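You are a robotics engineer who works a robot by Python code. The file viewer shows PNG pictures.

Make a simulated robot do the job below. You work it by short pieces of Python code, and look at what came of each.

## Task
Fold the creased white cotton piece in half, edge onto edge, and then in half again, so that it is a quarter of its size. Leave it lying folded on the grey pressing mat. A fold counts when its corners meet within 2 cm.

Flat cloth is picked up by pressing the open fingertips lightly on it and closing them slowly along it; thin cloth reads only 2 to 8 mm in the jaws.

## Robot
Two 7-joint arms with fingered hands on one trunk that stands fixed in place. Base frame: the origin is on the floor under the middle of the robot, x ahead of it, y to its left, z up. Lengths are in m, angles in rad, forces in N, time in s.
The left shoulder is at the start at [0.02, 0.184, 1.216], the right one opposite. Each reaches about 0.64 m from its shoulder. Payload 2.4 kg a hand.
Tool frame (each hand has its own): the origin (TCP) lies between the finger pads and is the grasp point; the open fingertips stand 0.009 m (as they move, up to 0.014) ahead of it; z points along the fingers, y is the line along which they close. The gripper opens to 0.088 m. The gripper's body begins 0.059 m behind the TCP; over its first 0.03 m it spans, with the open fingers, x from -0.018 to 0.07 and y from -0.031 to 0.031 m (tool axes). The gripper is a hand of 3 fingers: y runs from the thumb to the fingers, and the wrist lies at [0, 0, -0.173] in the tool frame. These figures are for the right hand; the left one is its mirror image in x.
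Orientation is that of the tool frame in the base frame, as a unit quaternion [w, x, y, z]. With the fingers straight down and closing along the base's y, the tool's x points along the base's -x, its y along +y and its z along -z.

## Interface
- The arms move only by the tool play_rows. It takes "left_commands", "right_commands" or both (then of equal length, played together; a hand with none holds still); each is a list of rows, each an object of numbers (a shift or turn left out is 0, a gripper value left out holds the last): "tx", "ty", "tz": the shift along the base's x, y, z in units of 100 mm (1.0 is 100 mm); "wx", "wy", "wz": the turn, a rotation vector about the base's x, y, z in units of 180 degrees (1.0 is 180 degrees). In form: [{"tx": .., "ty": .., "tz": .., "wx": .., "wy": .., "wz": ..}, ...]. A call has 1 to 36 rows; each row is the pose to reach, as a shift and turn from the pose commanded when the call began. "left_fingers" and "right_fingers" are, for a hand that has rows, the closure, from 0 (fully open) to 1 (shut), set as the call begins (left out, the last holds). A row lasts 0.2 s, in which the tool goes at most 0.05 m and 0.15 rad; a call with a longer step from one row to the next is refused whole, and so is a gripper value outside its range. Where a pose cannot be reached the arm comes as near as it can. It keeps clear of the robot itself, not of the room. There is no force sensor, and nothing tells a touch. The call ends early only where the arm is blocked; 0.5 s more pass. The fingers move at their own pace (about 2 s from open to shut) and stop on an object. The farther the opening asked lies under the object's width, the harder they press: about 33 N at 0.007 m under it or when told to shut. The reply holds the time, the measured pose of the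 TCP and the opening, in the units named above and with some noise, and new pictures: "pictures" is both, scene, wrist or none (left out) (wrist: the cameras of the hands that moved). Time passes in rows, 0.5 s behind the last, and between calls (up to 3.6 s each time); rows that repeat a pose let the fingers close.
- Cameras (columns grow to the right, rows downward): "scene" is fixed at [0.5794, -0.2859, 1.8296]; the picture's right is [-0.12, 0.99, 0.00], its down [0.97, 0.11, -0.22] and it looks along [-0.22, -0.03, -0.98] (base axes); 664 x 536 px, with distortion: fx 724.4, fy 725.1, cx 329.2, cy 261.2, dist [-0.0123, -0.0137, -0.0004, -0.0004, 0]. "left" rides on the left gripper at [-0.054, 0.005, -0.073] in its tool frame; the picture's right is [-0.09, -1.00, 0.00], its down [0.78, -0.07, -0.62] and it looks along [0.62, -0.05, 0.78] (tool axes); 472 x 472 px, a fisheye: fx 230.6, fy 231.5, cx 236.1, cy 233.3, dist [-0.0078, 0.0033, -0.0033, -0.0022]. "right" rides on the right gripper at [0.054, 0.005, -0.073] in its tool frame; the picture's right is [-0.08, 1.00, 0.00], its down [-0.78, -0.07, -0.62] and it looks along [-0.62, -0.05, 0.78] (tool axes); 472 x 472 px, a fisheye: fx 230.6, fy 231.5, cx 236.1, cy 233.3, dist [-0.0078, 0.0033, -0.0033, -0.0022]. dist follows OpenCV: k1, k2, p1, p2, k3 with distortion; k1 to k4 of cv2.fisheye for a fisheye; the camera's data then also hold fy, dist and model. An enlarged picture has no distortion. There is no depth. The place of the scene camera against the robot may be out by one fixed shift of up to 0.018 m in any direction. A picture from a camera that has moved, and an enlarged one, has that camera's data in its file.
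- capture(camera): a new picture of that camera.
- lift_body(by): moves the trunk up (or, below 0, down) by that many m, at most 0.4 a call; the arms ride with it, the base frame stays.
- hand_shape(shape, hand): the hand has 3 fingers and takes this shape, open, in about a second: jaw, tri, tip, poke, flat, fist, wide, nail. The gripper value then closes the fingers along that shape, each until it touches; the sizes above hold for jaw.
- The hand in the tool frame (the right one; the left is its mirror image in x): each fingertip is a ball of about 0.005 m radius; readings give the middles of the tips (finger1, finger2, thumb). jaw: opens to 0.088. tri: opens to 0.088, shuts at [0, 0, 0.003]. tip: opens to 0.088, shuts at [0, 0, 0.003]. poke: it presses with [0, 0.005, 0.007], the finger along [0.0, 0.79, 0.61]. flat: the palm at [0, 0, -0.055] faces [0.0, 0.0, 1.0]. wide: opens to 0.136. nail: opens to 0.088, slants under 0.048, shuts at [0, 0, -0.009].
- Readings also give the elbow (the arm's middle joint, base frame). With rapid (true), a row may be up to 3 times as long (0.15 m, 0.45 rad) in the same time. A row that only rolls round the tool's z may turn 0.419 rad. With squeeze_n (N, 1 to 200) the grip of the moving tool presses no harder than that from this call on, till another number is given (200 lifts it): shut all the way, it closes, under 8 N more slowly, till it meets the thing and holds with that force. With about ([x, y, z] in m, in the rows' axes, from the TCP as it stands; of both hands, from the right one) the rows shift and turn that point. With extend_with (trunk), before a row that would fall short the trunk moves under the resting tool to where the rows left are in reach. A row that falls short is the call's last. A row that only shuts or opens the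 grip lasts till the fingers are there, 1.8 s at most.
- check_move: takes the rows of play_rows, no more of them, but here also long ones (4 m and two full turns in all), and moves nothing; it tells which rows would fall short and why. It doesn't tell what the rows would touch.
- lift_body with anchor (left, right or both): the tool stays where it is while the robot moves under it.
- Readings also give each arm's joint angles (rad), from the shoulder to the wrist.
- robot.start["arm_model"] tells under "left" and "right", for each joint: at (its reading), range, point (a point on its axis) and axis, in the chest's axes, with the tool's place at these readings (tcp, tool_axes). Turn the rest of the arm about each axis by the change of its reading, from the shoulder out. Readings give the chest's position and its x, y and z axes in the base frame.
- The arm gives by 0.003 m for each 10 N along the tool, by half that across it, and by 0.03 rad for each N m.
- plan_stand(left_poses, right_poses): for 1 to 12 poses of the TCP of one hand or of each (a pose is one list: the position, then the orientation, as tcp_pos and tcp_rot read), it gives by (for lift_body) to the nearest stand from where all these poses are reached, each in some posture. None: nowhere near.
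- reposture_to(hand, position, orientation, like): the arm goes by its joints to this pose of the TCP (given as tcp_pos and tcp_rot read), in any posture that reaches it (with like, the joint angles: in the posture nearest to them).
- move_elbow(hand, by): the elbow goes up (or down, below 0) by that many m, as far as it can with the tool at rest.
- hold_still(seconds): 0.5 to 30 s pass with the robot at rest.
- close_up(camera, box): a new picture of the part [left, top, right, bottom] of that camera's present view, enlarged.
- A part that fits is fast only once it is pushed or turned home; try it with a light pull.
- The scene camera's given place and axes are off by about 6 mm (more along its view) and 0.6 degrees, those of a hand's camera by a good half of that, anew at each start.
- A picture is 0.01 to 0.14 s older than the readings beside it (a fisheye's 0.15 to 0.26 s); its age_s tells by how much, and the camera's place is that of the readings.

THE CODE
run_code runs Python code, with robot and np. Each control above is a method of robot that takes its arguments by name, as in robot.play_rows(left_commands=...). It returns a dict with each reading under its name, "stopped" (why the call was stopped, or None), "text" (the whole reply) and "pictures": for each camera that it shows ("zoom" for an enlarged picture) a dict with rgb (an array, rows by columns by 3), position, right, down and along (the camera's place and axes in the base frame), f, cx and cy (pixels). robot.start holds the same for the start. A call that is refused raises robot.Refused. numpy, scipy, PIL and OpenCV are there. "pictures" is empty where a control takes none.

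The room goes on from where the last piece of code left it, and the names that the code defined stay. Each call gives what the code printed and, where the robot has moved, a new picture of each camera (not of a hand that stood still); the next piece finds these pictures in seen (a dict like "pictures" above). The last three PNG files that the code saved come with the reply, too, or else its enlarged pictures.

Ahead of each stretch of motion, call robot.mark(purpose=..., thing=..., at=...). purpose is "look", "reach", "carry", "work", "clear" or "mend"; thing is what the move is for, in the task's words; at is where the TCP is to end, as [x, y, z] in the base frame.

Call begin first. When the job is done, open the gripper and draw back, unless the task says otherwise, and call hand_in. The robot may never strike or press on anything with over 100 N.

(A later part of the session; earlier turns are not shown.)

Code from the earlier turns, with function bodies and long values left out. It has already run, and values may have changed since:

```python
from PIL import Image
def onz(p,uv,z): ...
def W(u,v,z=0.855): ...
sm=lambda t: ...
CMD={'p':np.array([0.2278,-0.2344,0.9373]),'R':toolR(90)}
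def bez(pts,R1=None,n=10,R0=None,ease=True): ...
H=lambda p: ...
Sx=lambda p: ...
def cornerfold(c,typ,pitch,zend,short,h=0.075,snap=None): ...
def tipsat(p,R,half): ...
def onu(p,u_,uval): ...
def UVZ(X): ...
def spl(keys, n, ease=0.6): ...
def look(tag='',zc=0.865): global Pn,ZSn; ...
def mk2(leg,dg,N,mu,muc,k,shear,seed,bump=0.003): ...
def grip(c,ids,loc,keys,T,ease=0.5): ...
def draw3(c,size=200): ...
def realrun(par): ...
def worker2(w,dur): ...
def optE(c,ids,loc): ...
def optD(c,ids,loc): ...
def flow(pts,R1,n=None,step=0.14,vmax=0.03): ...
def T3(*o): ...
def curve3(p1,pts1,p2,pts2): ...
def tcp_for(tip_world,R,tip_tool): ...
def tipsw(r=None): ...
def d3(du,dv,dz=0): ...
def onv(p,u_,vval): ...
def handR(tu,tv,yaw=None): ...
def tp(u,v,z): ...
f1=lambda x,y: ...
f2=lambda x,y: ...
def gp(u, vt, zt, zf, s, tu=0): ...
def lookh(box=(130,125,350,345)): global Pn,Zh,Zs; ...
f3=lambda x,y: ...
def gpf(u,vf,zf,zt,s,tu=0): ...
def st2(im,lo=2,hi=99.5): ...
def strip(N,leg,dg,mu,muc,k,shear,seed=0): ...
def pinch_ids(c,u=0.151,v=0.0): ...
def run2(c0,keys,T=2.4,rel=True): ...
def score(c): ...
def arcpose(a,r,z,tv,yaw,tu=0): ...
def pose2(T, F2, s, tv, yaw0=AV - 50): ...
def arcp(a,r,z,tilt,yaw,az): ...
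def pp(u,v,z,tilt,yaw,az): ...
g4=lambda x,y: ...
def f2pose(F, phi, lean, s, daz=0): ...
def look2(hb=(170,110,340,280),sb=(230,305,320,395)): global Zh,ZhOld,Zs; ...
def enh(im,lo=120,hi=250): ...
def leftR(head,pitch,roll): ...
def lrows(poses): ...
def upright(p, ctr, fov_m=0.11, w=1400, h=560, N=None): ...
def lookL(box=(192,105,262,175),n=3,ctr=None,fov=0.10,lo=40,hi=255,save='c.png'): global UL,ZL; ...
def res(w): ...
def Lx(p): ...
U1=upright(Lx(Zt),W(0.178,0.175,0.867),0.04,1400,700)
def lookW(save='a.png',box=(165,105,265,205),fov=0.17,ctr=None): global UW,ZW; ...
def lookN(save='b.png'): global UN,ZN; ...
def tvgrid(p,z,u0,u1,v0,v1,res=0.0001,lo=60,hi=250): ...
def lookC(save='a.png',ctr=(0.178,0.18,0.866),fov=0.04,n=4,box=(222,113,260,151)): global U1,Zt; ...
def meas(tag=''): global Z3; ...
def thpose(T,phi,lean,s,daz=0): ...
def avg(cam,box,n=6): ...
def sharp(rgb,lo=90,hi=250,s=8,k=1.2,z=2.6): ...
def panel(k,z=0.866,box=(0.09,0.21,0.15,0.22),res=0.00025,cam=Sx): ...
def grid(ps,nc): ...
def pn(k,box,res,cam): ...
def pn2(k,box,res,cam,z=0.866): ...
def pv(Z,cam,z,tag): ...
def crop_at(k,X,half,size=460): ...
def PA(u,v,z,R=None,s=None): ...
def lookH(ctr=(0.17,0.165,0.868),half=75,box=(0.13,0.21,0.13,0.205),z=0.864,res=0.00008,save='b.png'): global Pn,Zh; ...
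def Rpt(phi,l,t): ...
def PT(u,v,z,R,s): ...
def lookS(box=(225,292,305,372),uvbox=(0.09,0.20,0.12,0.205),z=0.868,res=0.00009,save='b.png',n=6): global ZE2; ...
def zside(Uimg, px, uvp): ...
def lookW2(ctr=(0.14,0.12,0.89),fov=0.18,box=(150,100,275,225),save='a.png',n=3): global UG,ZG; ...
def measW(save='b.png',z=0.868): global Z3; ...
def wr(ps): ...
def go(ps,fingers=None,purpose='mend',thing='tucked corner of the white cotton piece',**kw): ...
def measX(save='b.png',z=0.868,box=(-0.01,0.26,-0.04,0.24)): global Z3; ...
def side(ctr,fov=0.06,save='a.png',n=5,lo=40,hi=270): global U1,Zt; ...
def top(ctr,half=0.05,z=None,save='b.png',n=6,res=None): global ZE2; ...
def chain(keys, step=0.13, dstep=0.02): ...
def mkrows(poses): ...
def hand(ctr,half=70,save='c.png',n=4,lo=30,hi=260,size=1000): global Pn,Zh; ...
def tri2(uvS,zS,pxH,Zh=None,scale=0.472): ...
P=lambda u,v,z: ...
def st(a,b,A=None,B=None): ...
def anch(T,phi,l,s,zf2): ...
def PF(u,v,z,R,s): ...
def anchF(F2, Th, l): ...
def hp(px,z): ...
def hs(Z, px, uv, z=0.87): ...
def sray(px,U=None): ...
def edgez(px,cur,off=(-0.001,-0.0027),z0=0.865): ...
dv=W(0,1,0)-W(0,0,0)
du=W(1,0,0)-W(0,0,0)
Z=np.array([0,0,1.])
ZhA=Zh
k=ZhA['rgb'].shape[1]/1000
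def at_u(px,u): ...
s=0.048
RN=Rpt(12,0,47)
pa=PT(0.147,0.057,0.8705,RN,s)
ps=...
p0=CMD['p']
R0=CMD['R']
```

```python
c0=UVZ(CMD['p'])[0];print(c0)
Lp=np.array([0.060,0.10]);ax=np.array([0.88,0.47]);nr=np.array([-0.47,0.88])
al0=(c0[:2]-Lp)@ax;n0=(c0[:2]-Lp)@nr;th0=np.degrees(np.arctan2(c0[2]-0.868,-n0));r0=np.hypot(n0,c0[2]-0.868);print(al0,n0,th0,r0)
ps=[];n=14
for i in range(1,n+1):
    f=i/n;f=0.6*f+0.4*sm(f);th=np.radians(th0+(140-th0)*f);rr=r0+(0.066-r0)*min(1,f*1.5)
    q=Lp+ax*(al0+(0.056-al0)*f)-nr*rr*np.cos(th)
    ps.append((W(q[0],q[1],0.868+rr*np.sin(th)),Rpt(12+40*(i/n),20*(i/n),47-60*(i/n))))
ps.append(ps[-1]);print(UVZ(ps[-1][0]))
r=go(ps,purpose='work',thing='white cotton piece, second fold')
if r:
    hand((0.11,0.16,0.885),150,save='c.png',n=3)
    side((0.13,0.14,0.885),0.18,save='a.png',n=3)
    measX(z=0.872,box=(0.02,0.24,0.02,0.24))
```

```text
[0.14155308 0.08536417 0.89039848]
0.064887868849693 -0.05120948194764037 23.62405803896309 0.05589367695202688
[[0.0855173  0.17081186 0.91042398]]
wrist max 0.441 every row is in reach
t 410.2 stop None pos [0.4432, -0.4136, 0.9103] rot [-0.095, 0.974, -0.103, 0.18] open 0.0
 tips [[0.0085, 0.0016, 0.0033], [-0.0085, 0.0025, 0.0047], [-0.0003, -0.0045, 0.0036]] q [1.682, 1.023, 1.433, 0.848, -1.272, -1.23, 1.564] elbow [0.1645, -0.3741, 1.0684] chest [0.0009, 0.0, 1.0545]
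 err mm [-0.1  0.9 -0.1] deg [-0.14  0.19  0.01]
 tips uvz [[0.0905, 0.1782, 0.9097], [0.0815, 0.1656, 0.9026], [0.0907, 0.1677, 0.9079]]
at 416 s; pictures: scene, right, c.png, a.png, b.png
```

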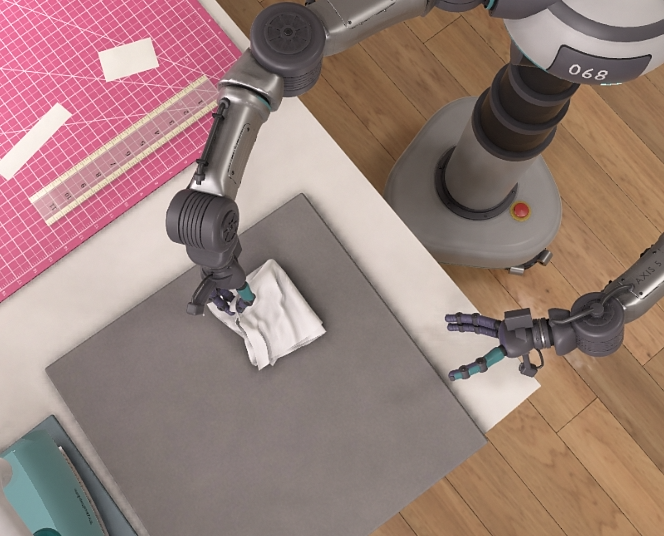

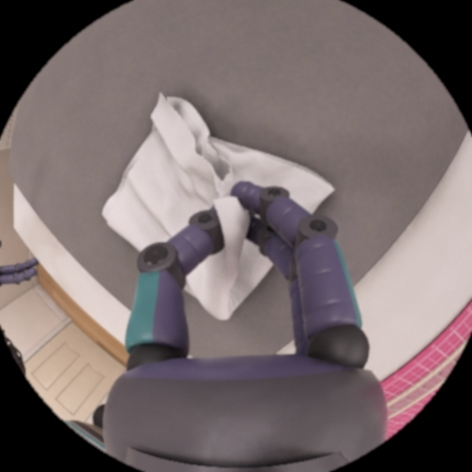

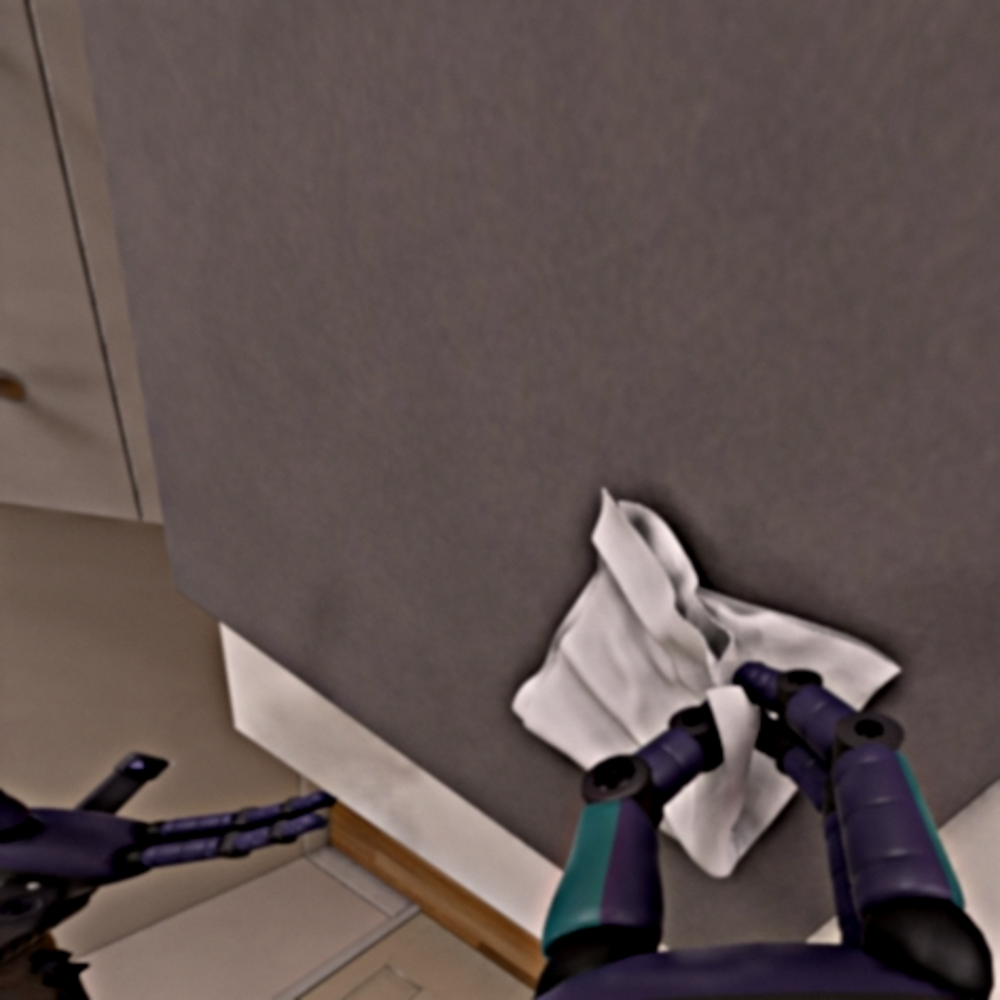

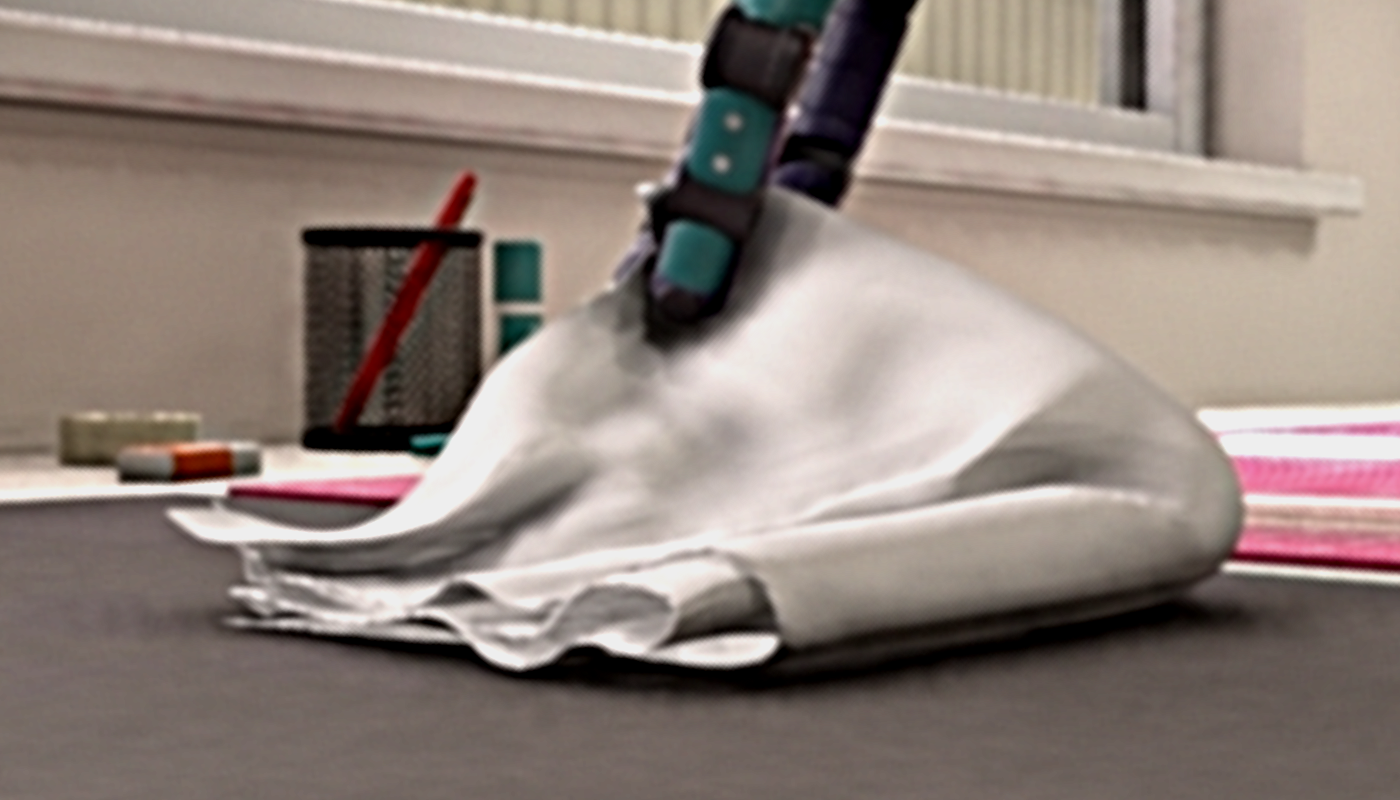

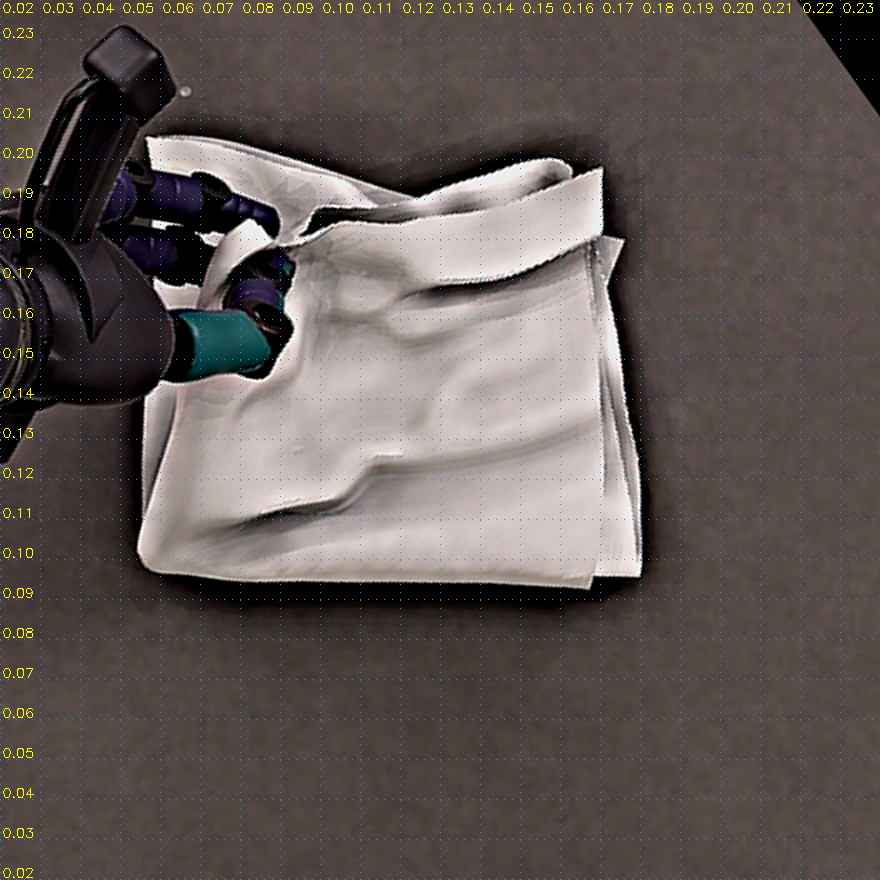

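```python
p0=CMD['p'];R1=Rpt(55,20,-18);p1=W(0.071,0.182,0.886)
ps=bez([p0,W(0.075,0.18,0.902),p1],R1,n=4)+[(p1,R1)]
r=go(ps,purpose='work',thing='white cotton piece, second fold')
if r:
    Pn=robot.capture(camera='right')['pictures']['right']
    Zh=avg('right',[100,50,380,330],3);Image.fromarray(sharp(Zh['rgb'],30,260,6,0.8,1)).resize((1000,1000),Image.BICUBIC).save('c.png')
    side((0.13,0.15,0.88),0.16,save='a.png',n=3)
    measX(z=0.872,box=(0.02,0.24,0.02,0.24))
```

```text
wrist max 0.452 every row is in reach
t 419.2 stop None pos [0.4395, -0.4316, 0.886] rot [-0.132, 0.964, -0.138, 0.187] open 0.0
 tips [[0.0085, 0.0016, 0.0033], [-0.0085, 0.0025, 0.0047], [-0.0003, -0.0045, 0.0036]] q [1.58, 1.004, 1.463, 0.686, -1.141, -1.196, 1.456] elbow [0.1697, -0.3738, 1.0509] chest [0.0009, 0.0001, 1.0545]
 err mm [-0.6  0.9  0. ] deg [-0.16  0.15 -0.32]
 tips uvz [[0.0752, 0.1893, 0.8853], [0.0675, 0.1758, 0.8783], [0.0761, 0.1787, 0.8841]]
at 425 s; pictures: scene, right, c.png, a.png, b.png
```

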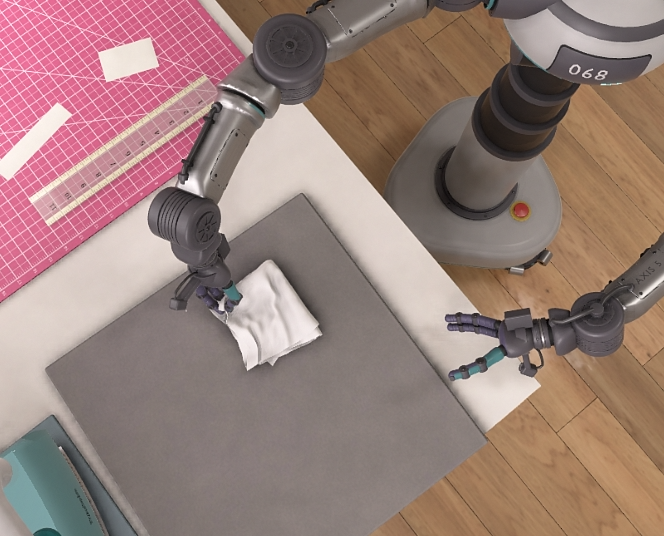

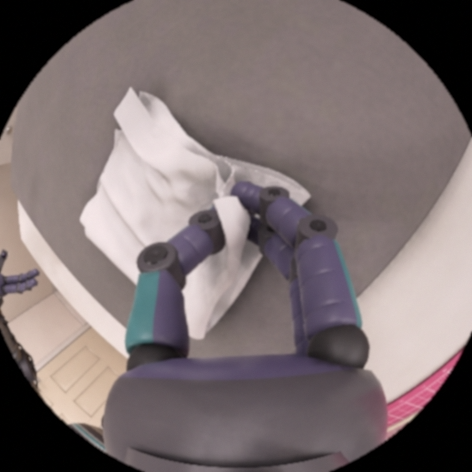

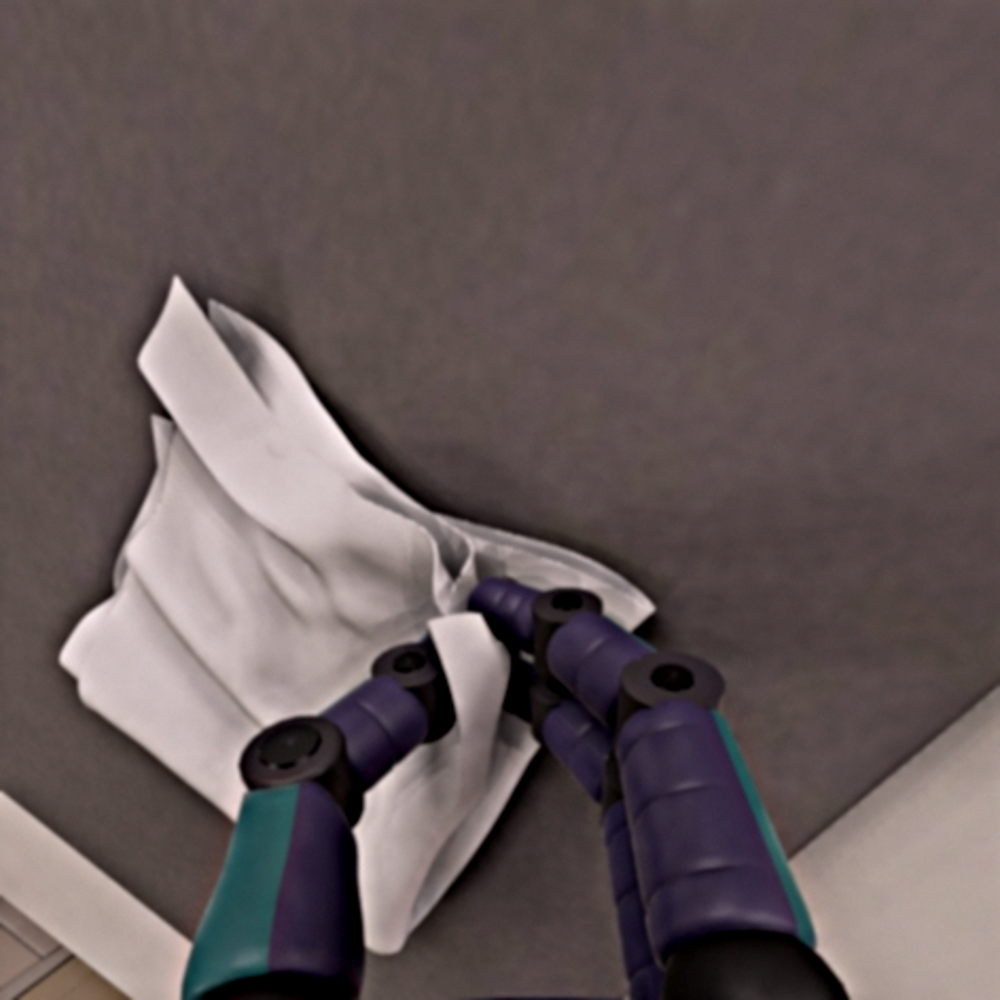

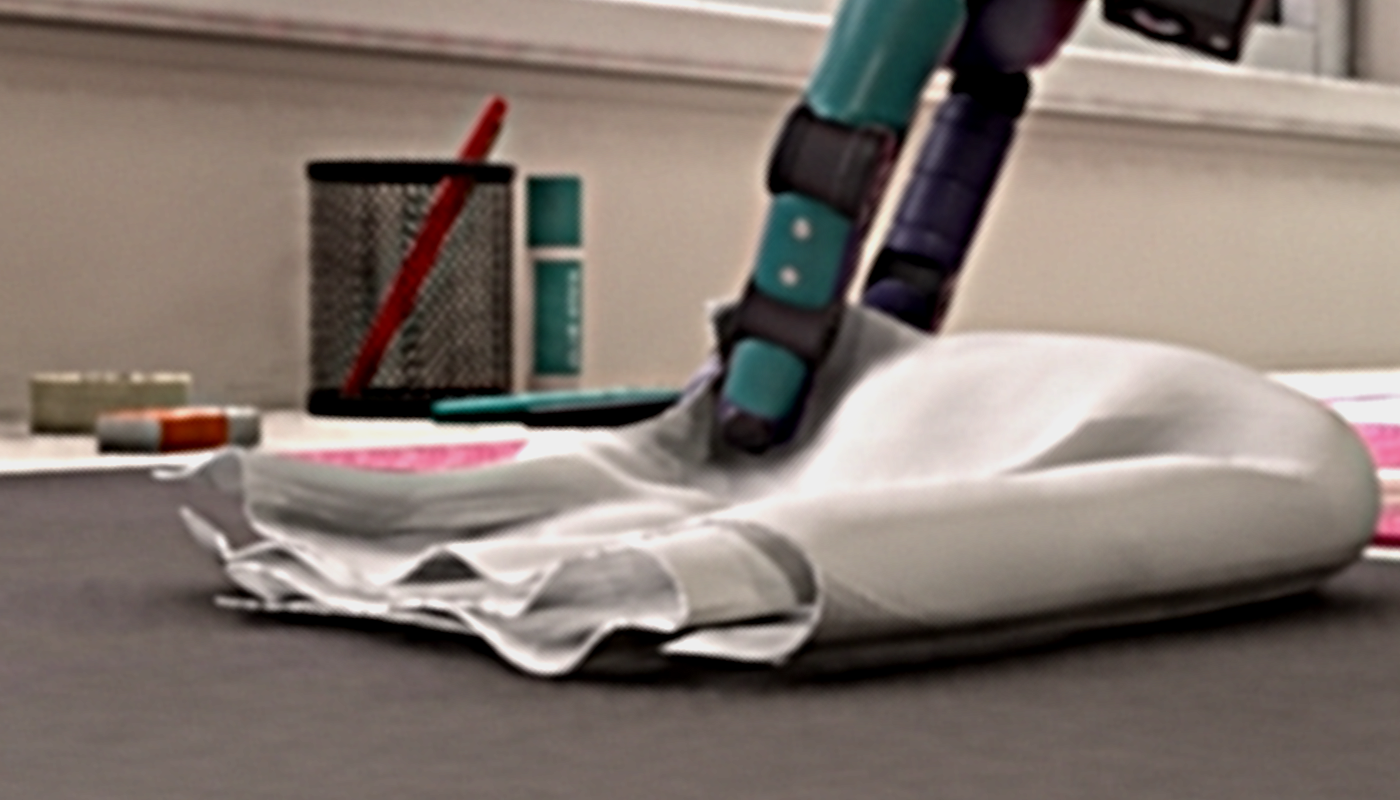

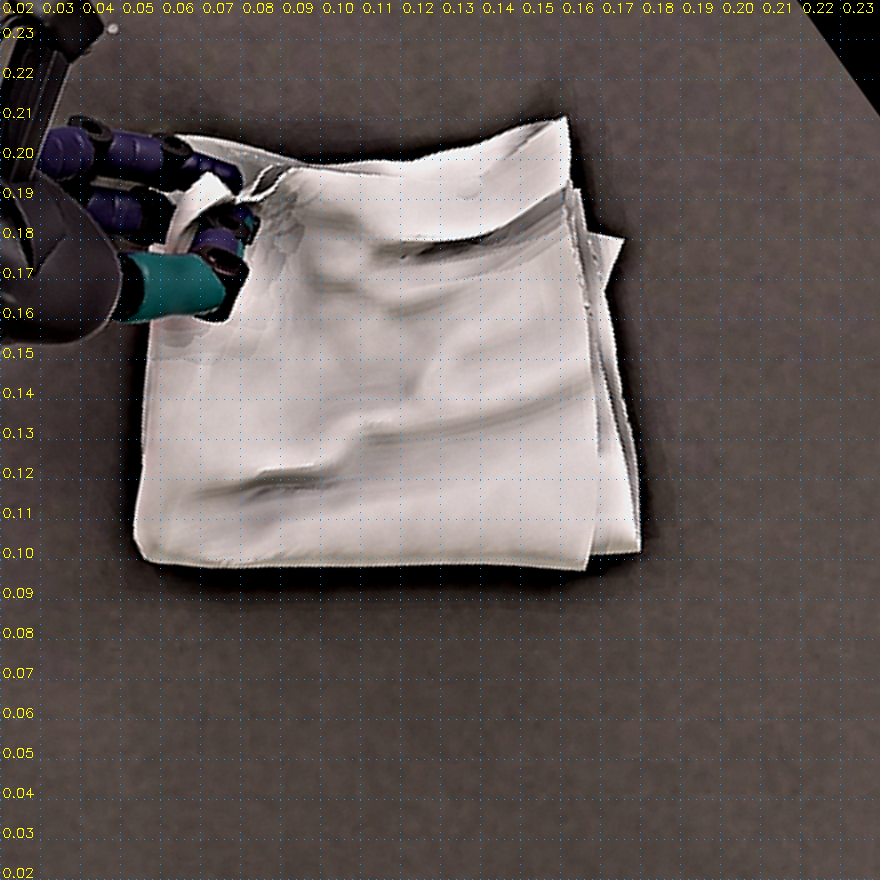

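```python
S0=dict(robot.start['pictures']['scene'])
Image.fromarray(tvgrid(Sx(S0),0.863,-0.02,0.42,-0.04,0.40,res=0.0004,lo=60,hi=255)).save('b.png')
top((0.15,0.18,0.875),0.045,save='c.png')
side((0.165,0.185,0.868),0.07,save='a.png',n=5)
```

```text
at 433 s; pictures: b.png, c.png, a.png
```

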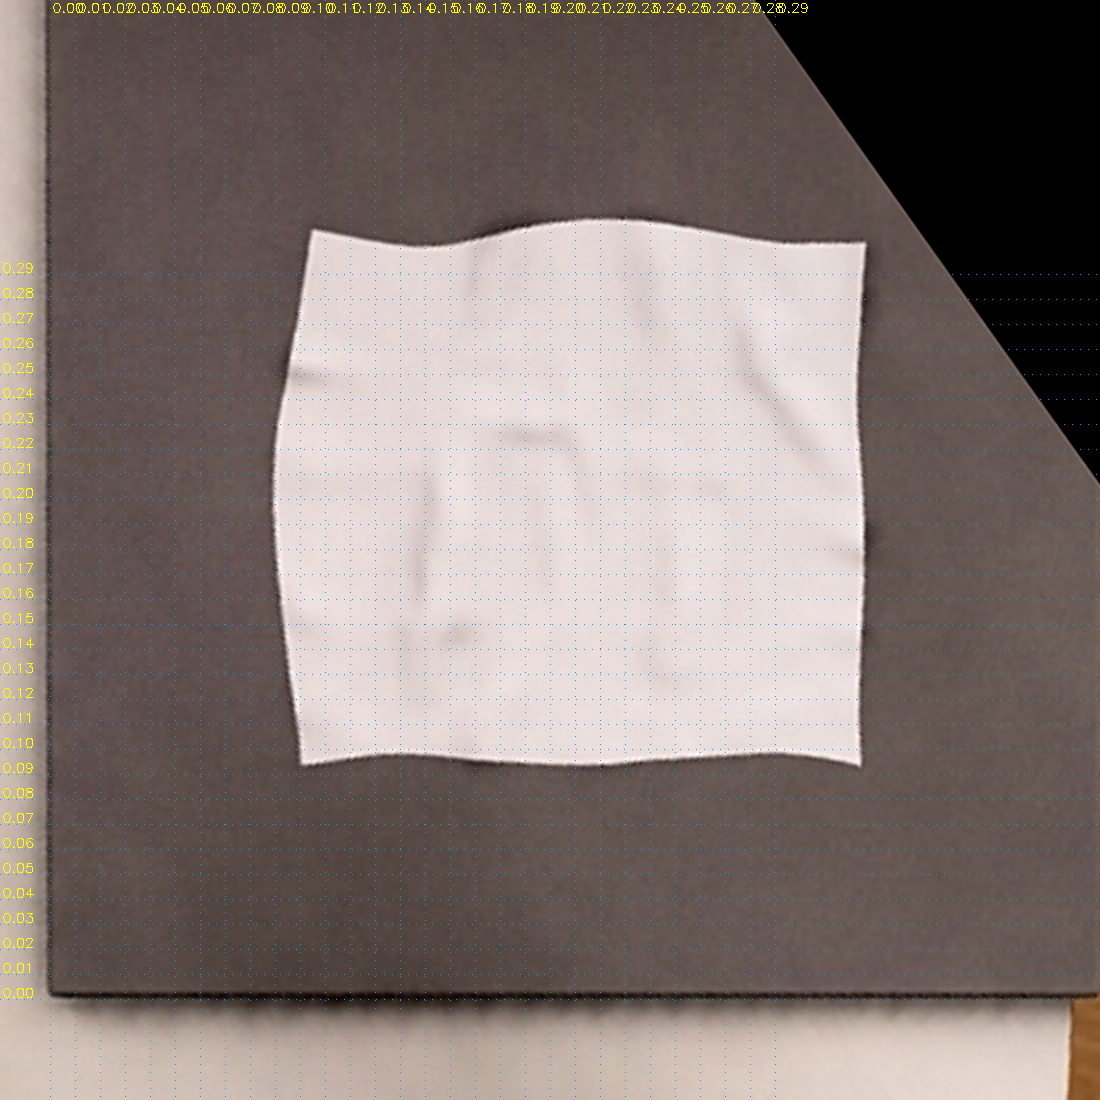

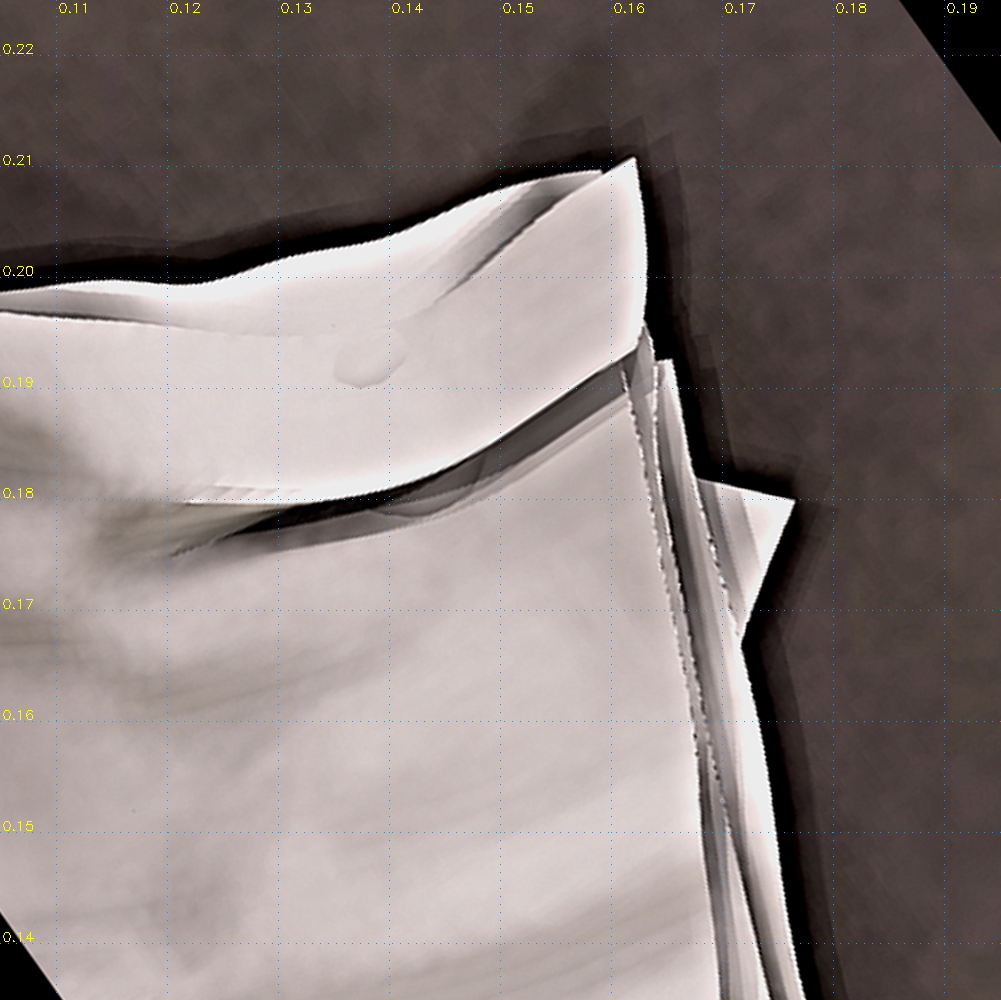

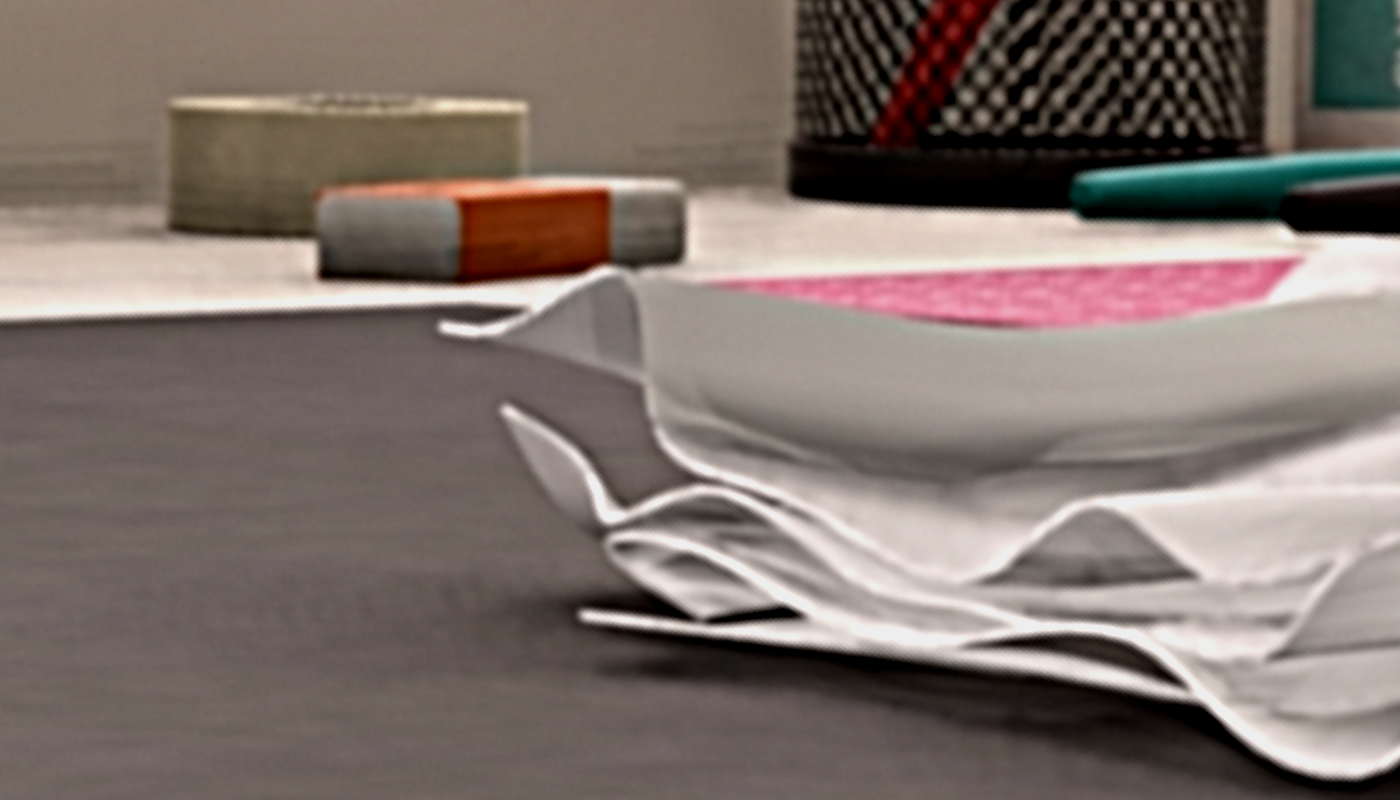

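```python
p0=CMD['p'];R0=CMD['R'];s=0.046
ps=[(p0+Z*0.002,R0),(p0+Z*0.004,R0),(p0+Z*0.006,R0),(p0+Z*0.010+du*0.001,R0),(p0+Z*0.022+du*0.003-dv*0.003,R0),(p0+Z*0.036+du*0.008-dv*0.008,R0)]
RH=Rpt(0,0,8);pH=PF(0.166,0.118,0.905,RH,s)
p1=ps[-1][0]
ps+=bez([p1,p1+Z*0.015+du*0.02-dv*0.02,pH+Z*0.02,pH],RH,n=10,R0=R0,ease=False)+[(pH,RH)]
r=go(ps,fingers=1-(s-0.011)/0.088,purpose='reach',thing='flap of the second fold of the white cotton piece',squeeze_n=20)
if r:
    hand((0.15,0.14,0.87),150,save='c.png',n=4)
    side((0.14,0.15,0.875),0.16,save='a.png',n=4)
    measX(z=0.872,box=(0.02,0.24,0.02,0.24))
```

```text
wrist max 0.452 every row is in reach
t 440.0 stop None pos [0.4526, -0.3037, 0.9056] rot [0.067, 0.93, 0.36, 0.027] open 0.035
 tips [[0.0076, 0.0231, 0.0031], [-0.0085, 0.023, 0.0045], [0.0002, -0.0243, 0.0027]] q [1.73, 0.714, 1.353, 1.009, -1.538, -1.475, 1.119] elbow [0.2176, -0.3207, 1.0788] chest [0.0008, 0.0001, 1.0551]
 err mm [0.7 0.4 0.8] deg [-0.13 -0.28  0.13]
 tips uvz [[0.1745, 0.1183, 0.9059], [0.1584, 0.1184, 0.9044], [0.167, 0.0713, 0.8994]]
at 440 s; pictures: scene, right, c.png, a.png, b.png
```

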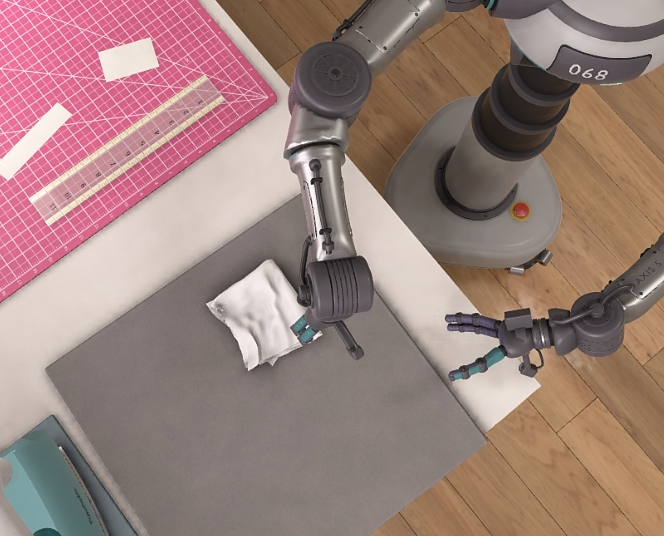

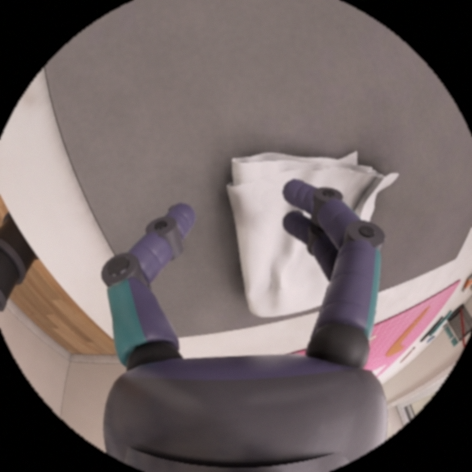

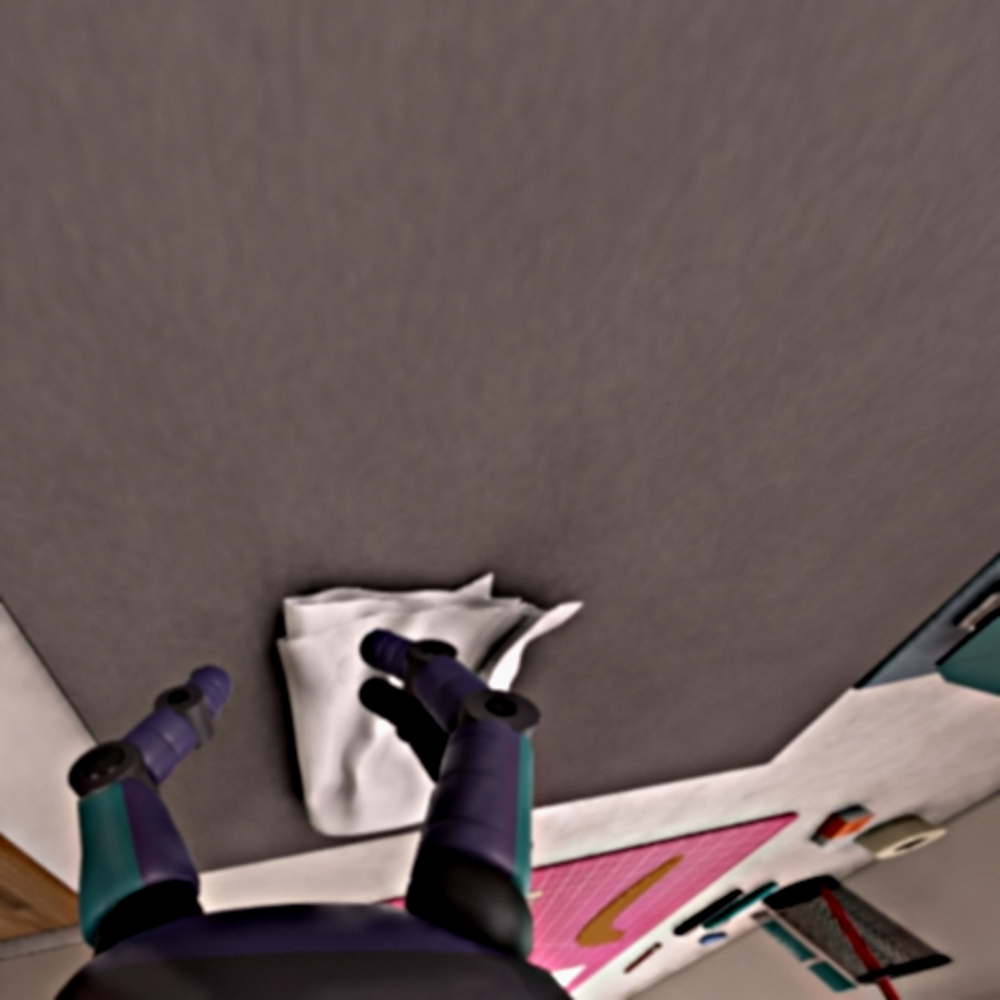

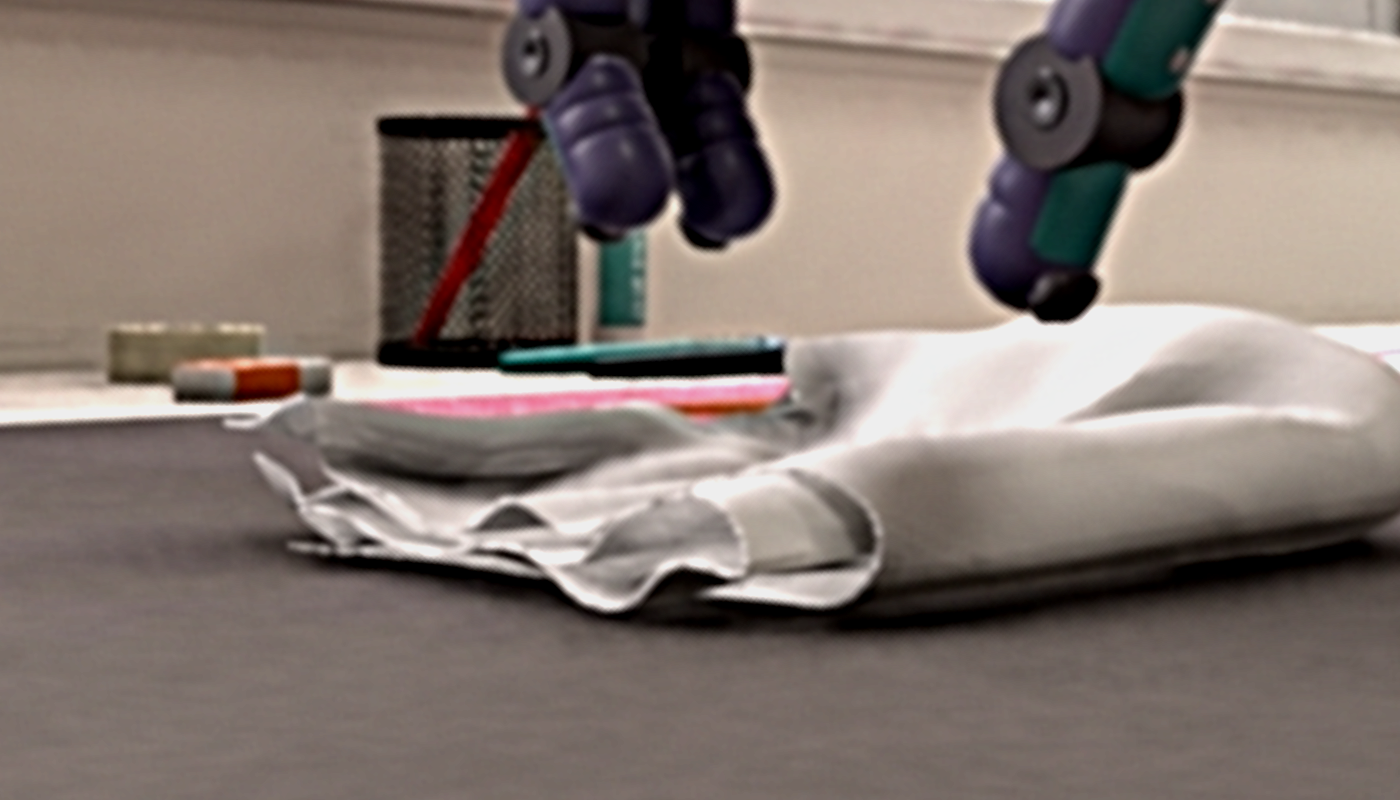

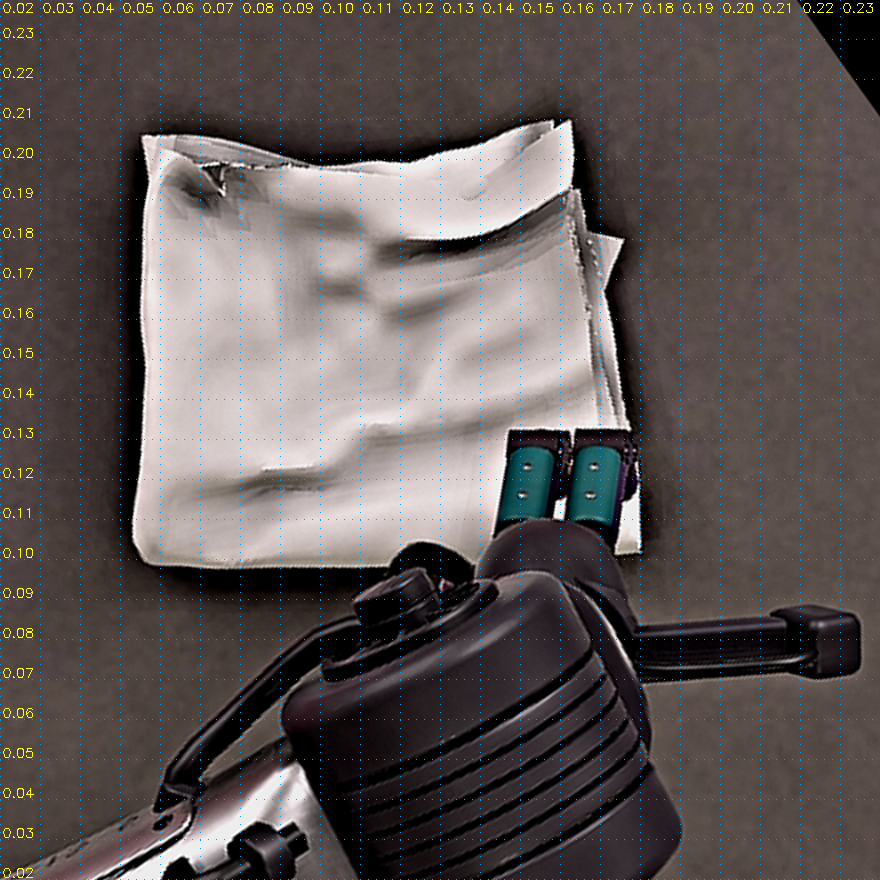

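```python
RD=Rpt(0,0,1);s=0.046
ps=bez([CMD['p'],PF(0.1645,0.123,0.895,RD,s),PF(0.1642,0.123,0.8765,RD,s)],RD,n=3,ease=False)
ps+=[(PF(0.1642,0.122,0.8718,RD,s),RD),(PF(0.165,0.117,0.8712,RD,s),RD),(PF(0.166,0.111,0.8712,RD,s),RD),(PF(0.166,0.111,0.8712,RD,s),RD)]
r=go(ps,purpose='work',thing='flap of the second fold of the white cotton piece, corner onto corner')
if r:
    hand((0.165,0.125,0.87),110,save='c.png',n=4)
    side((0.16,0.14,0.872),0.11,save='a.png',n=4)
    measX(z=0.872,box=(0.02,0.24,0.02,0.24))
```

```text
wrist max 0.449 every row is in reach
t 441.7 stop None pos [0.4496, -0.3, 0.8738] rot [0.009, 0.932, 0.361, 0.006] open 0.0347
 tips [[0.0076, 0.0231, 0.0031], [-0.0085, 0.023, 0.0045], [0.0002, -0.0243, 0.0027]] q [1.641, 0.667, 1.358, 0.866, -1.435, -1.464, 1.019] elbow [0.2249, -0.3106, 1.0643] chest [0.0009, 0.0001, 1.0551]
 err mm [ 2.4 -1.   0. ] deg [ 0.02 -0.34  0.14]
 tips uvz [[0.1748, 0.1134, 0.8712], [0.1587, 0.1134, 0.8697], [0.1672, 0.066, 0.8706]]
at 442 s; pictures: scene, right, c.png, a.png, b.png
```

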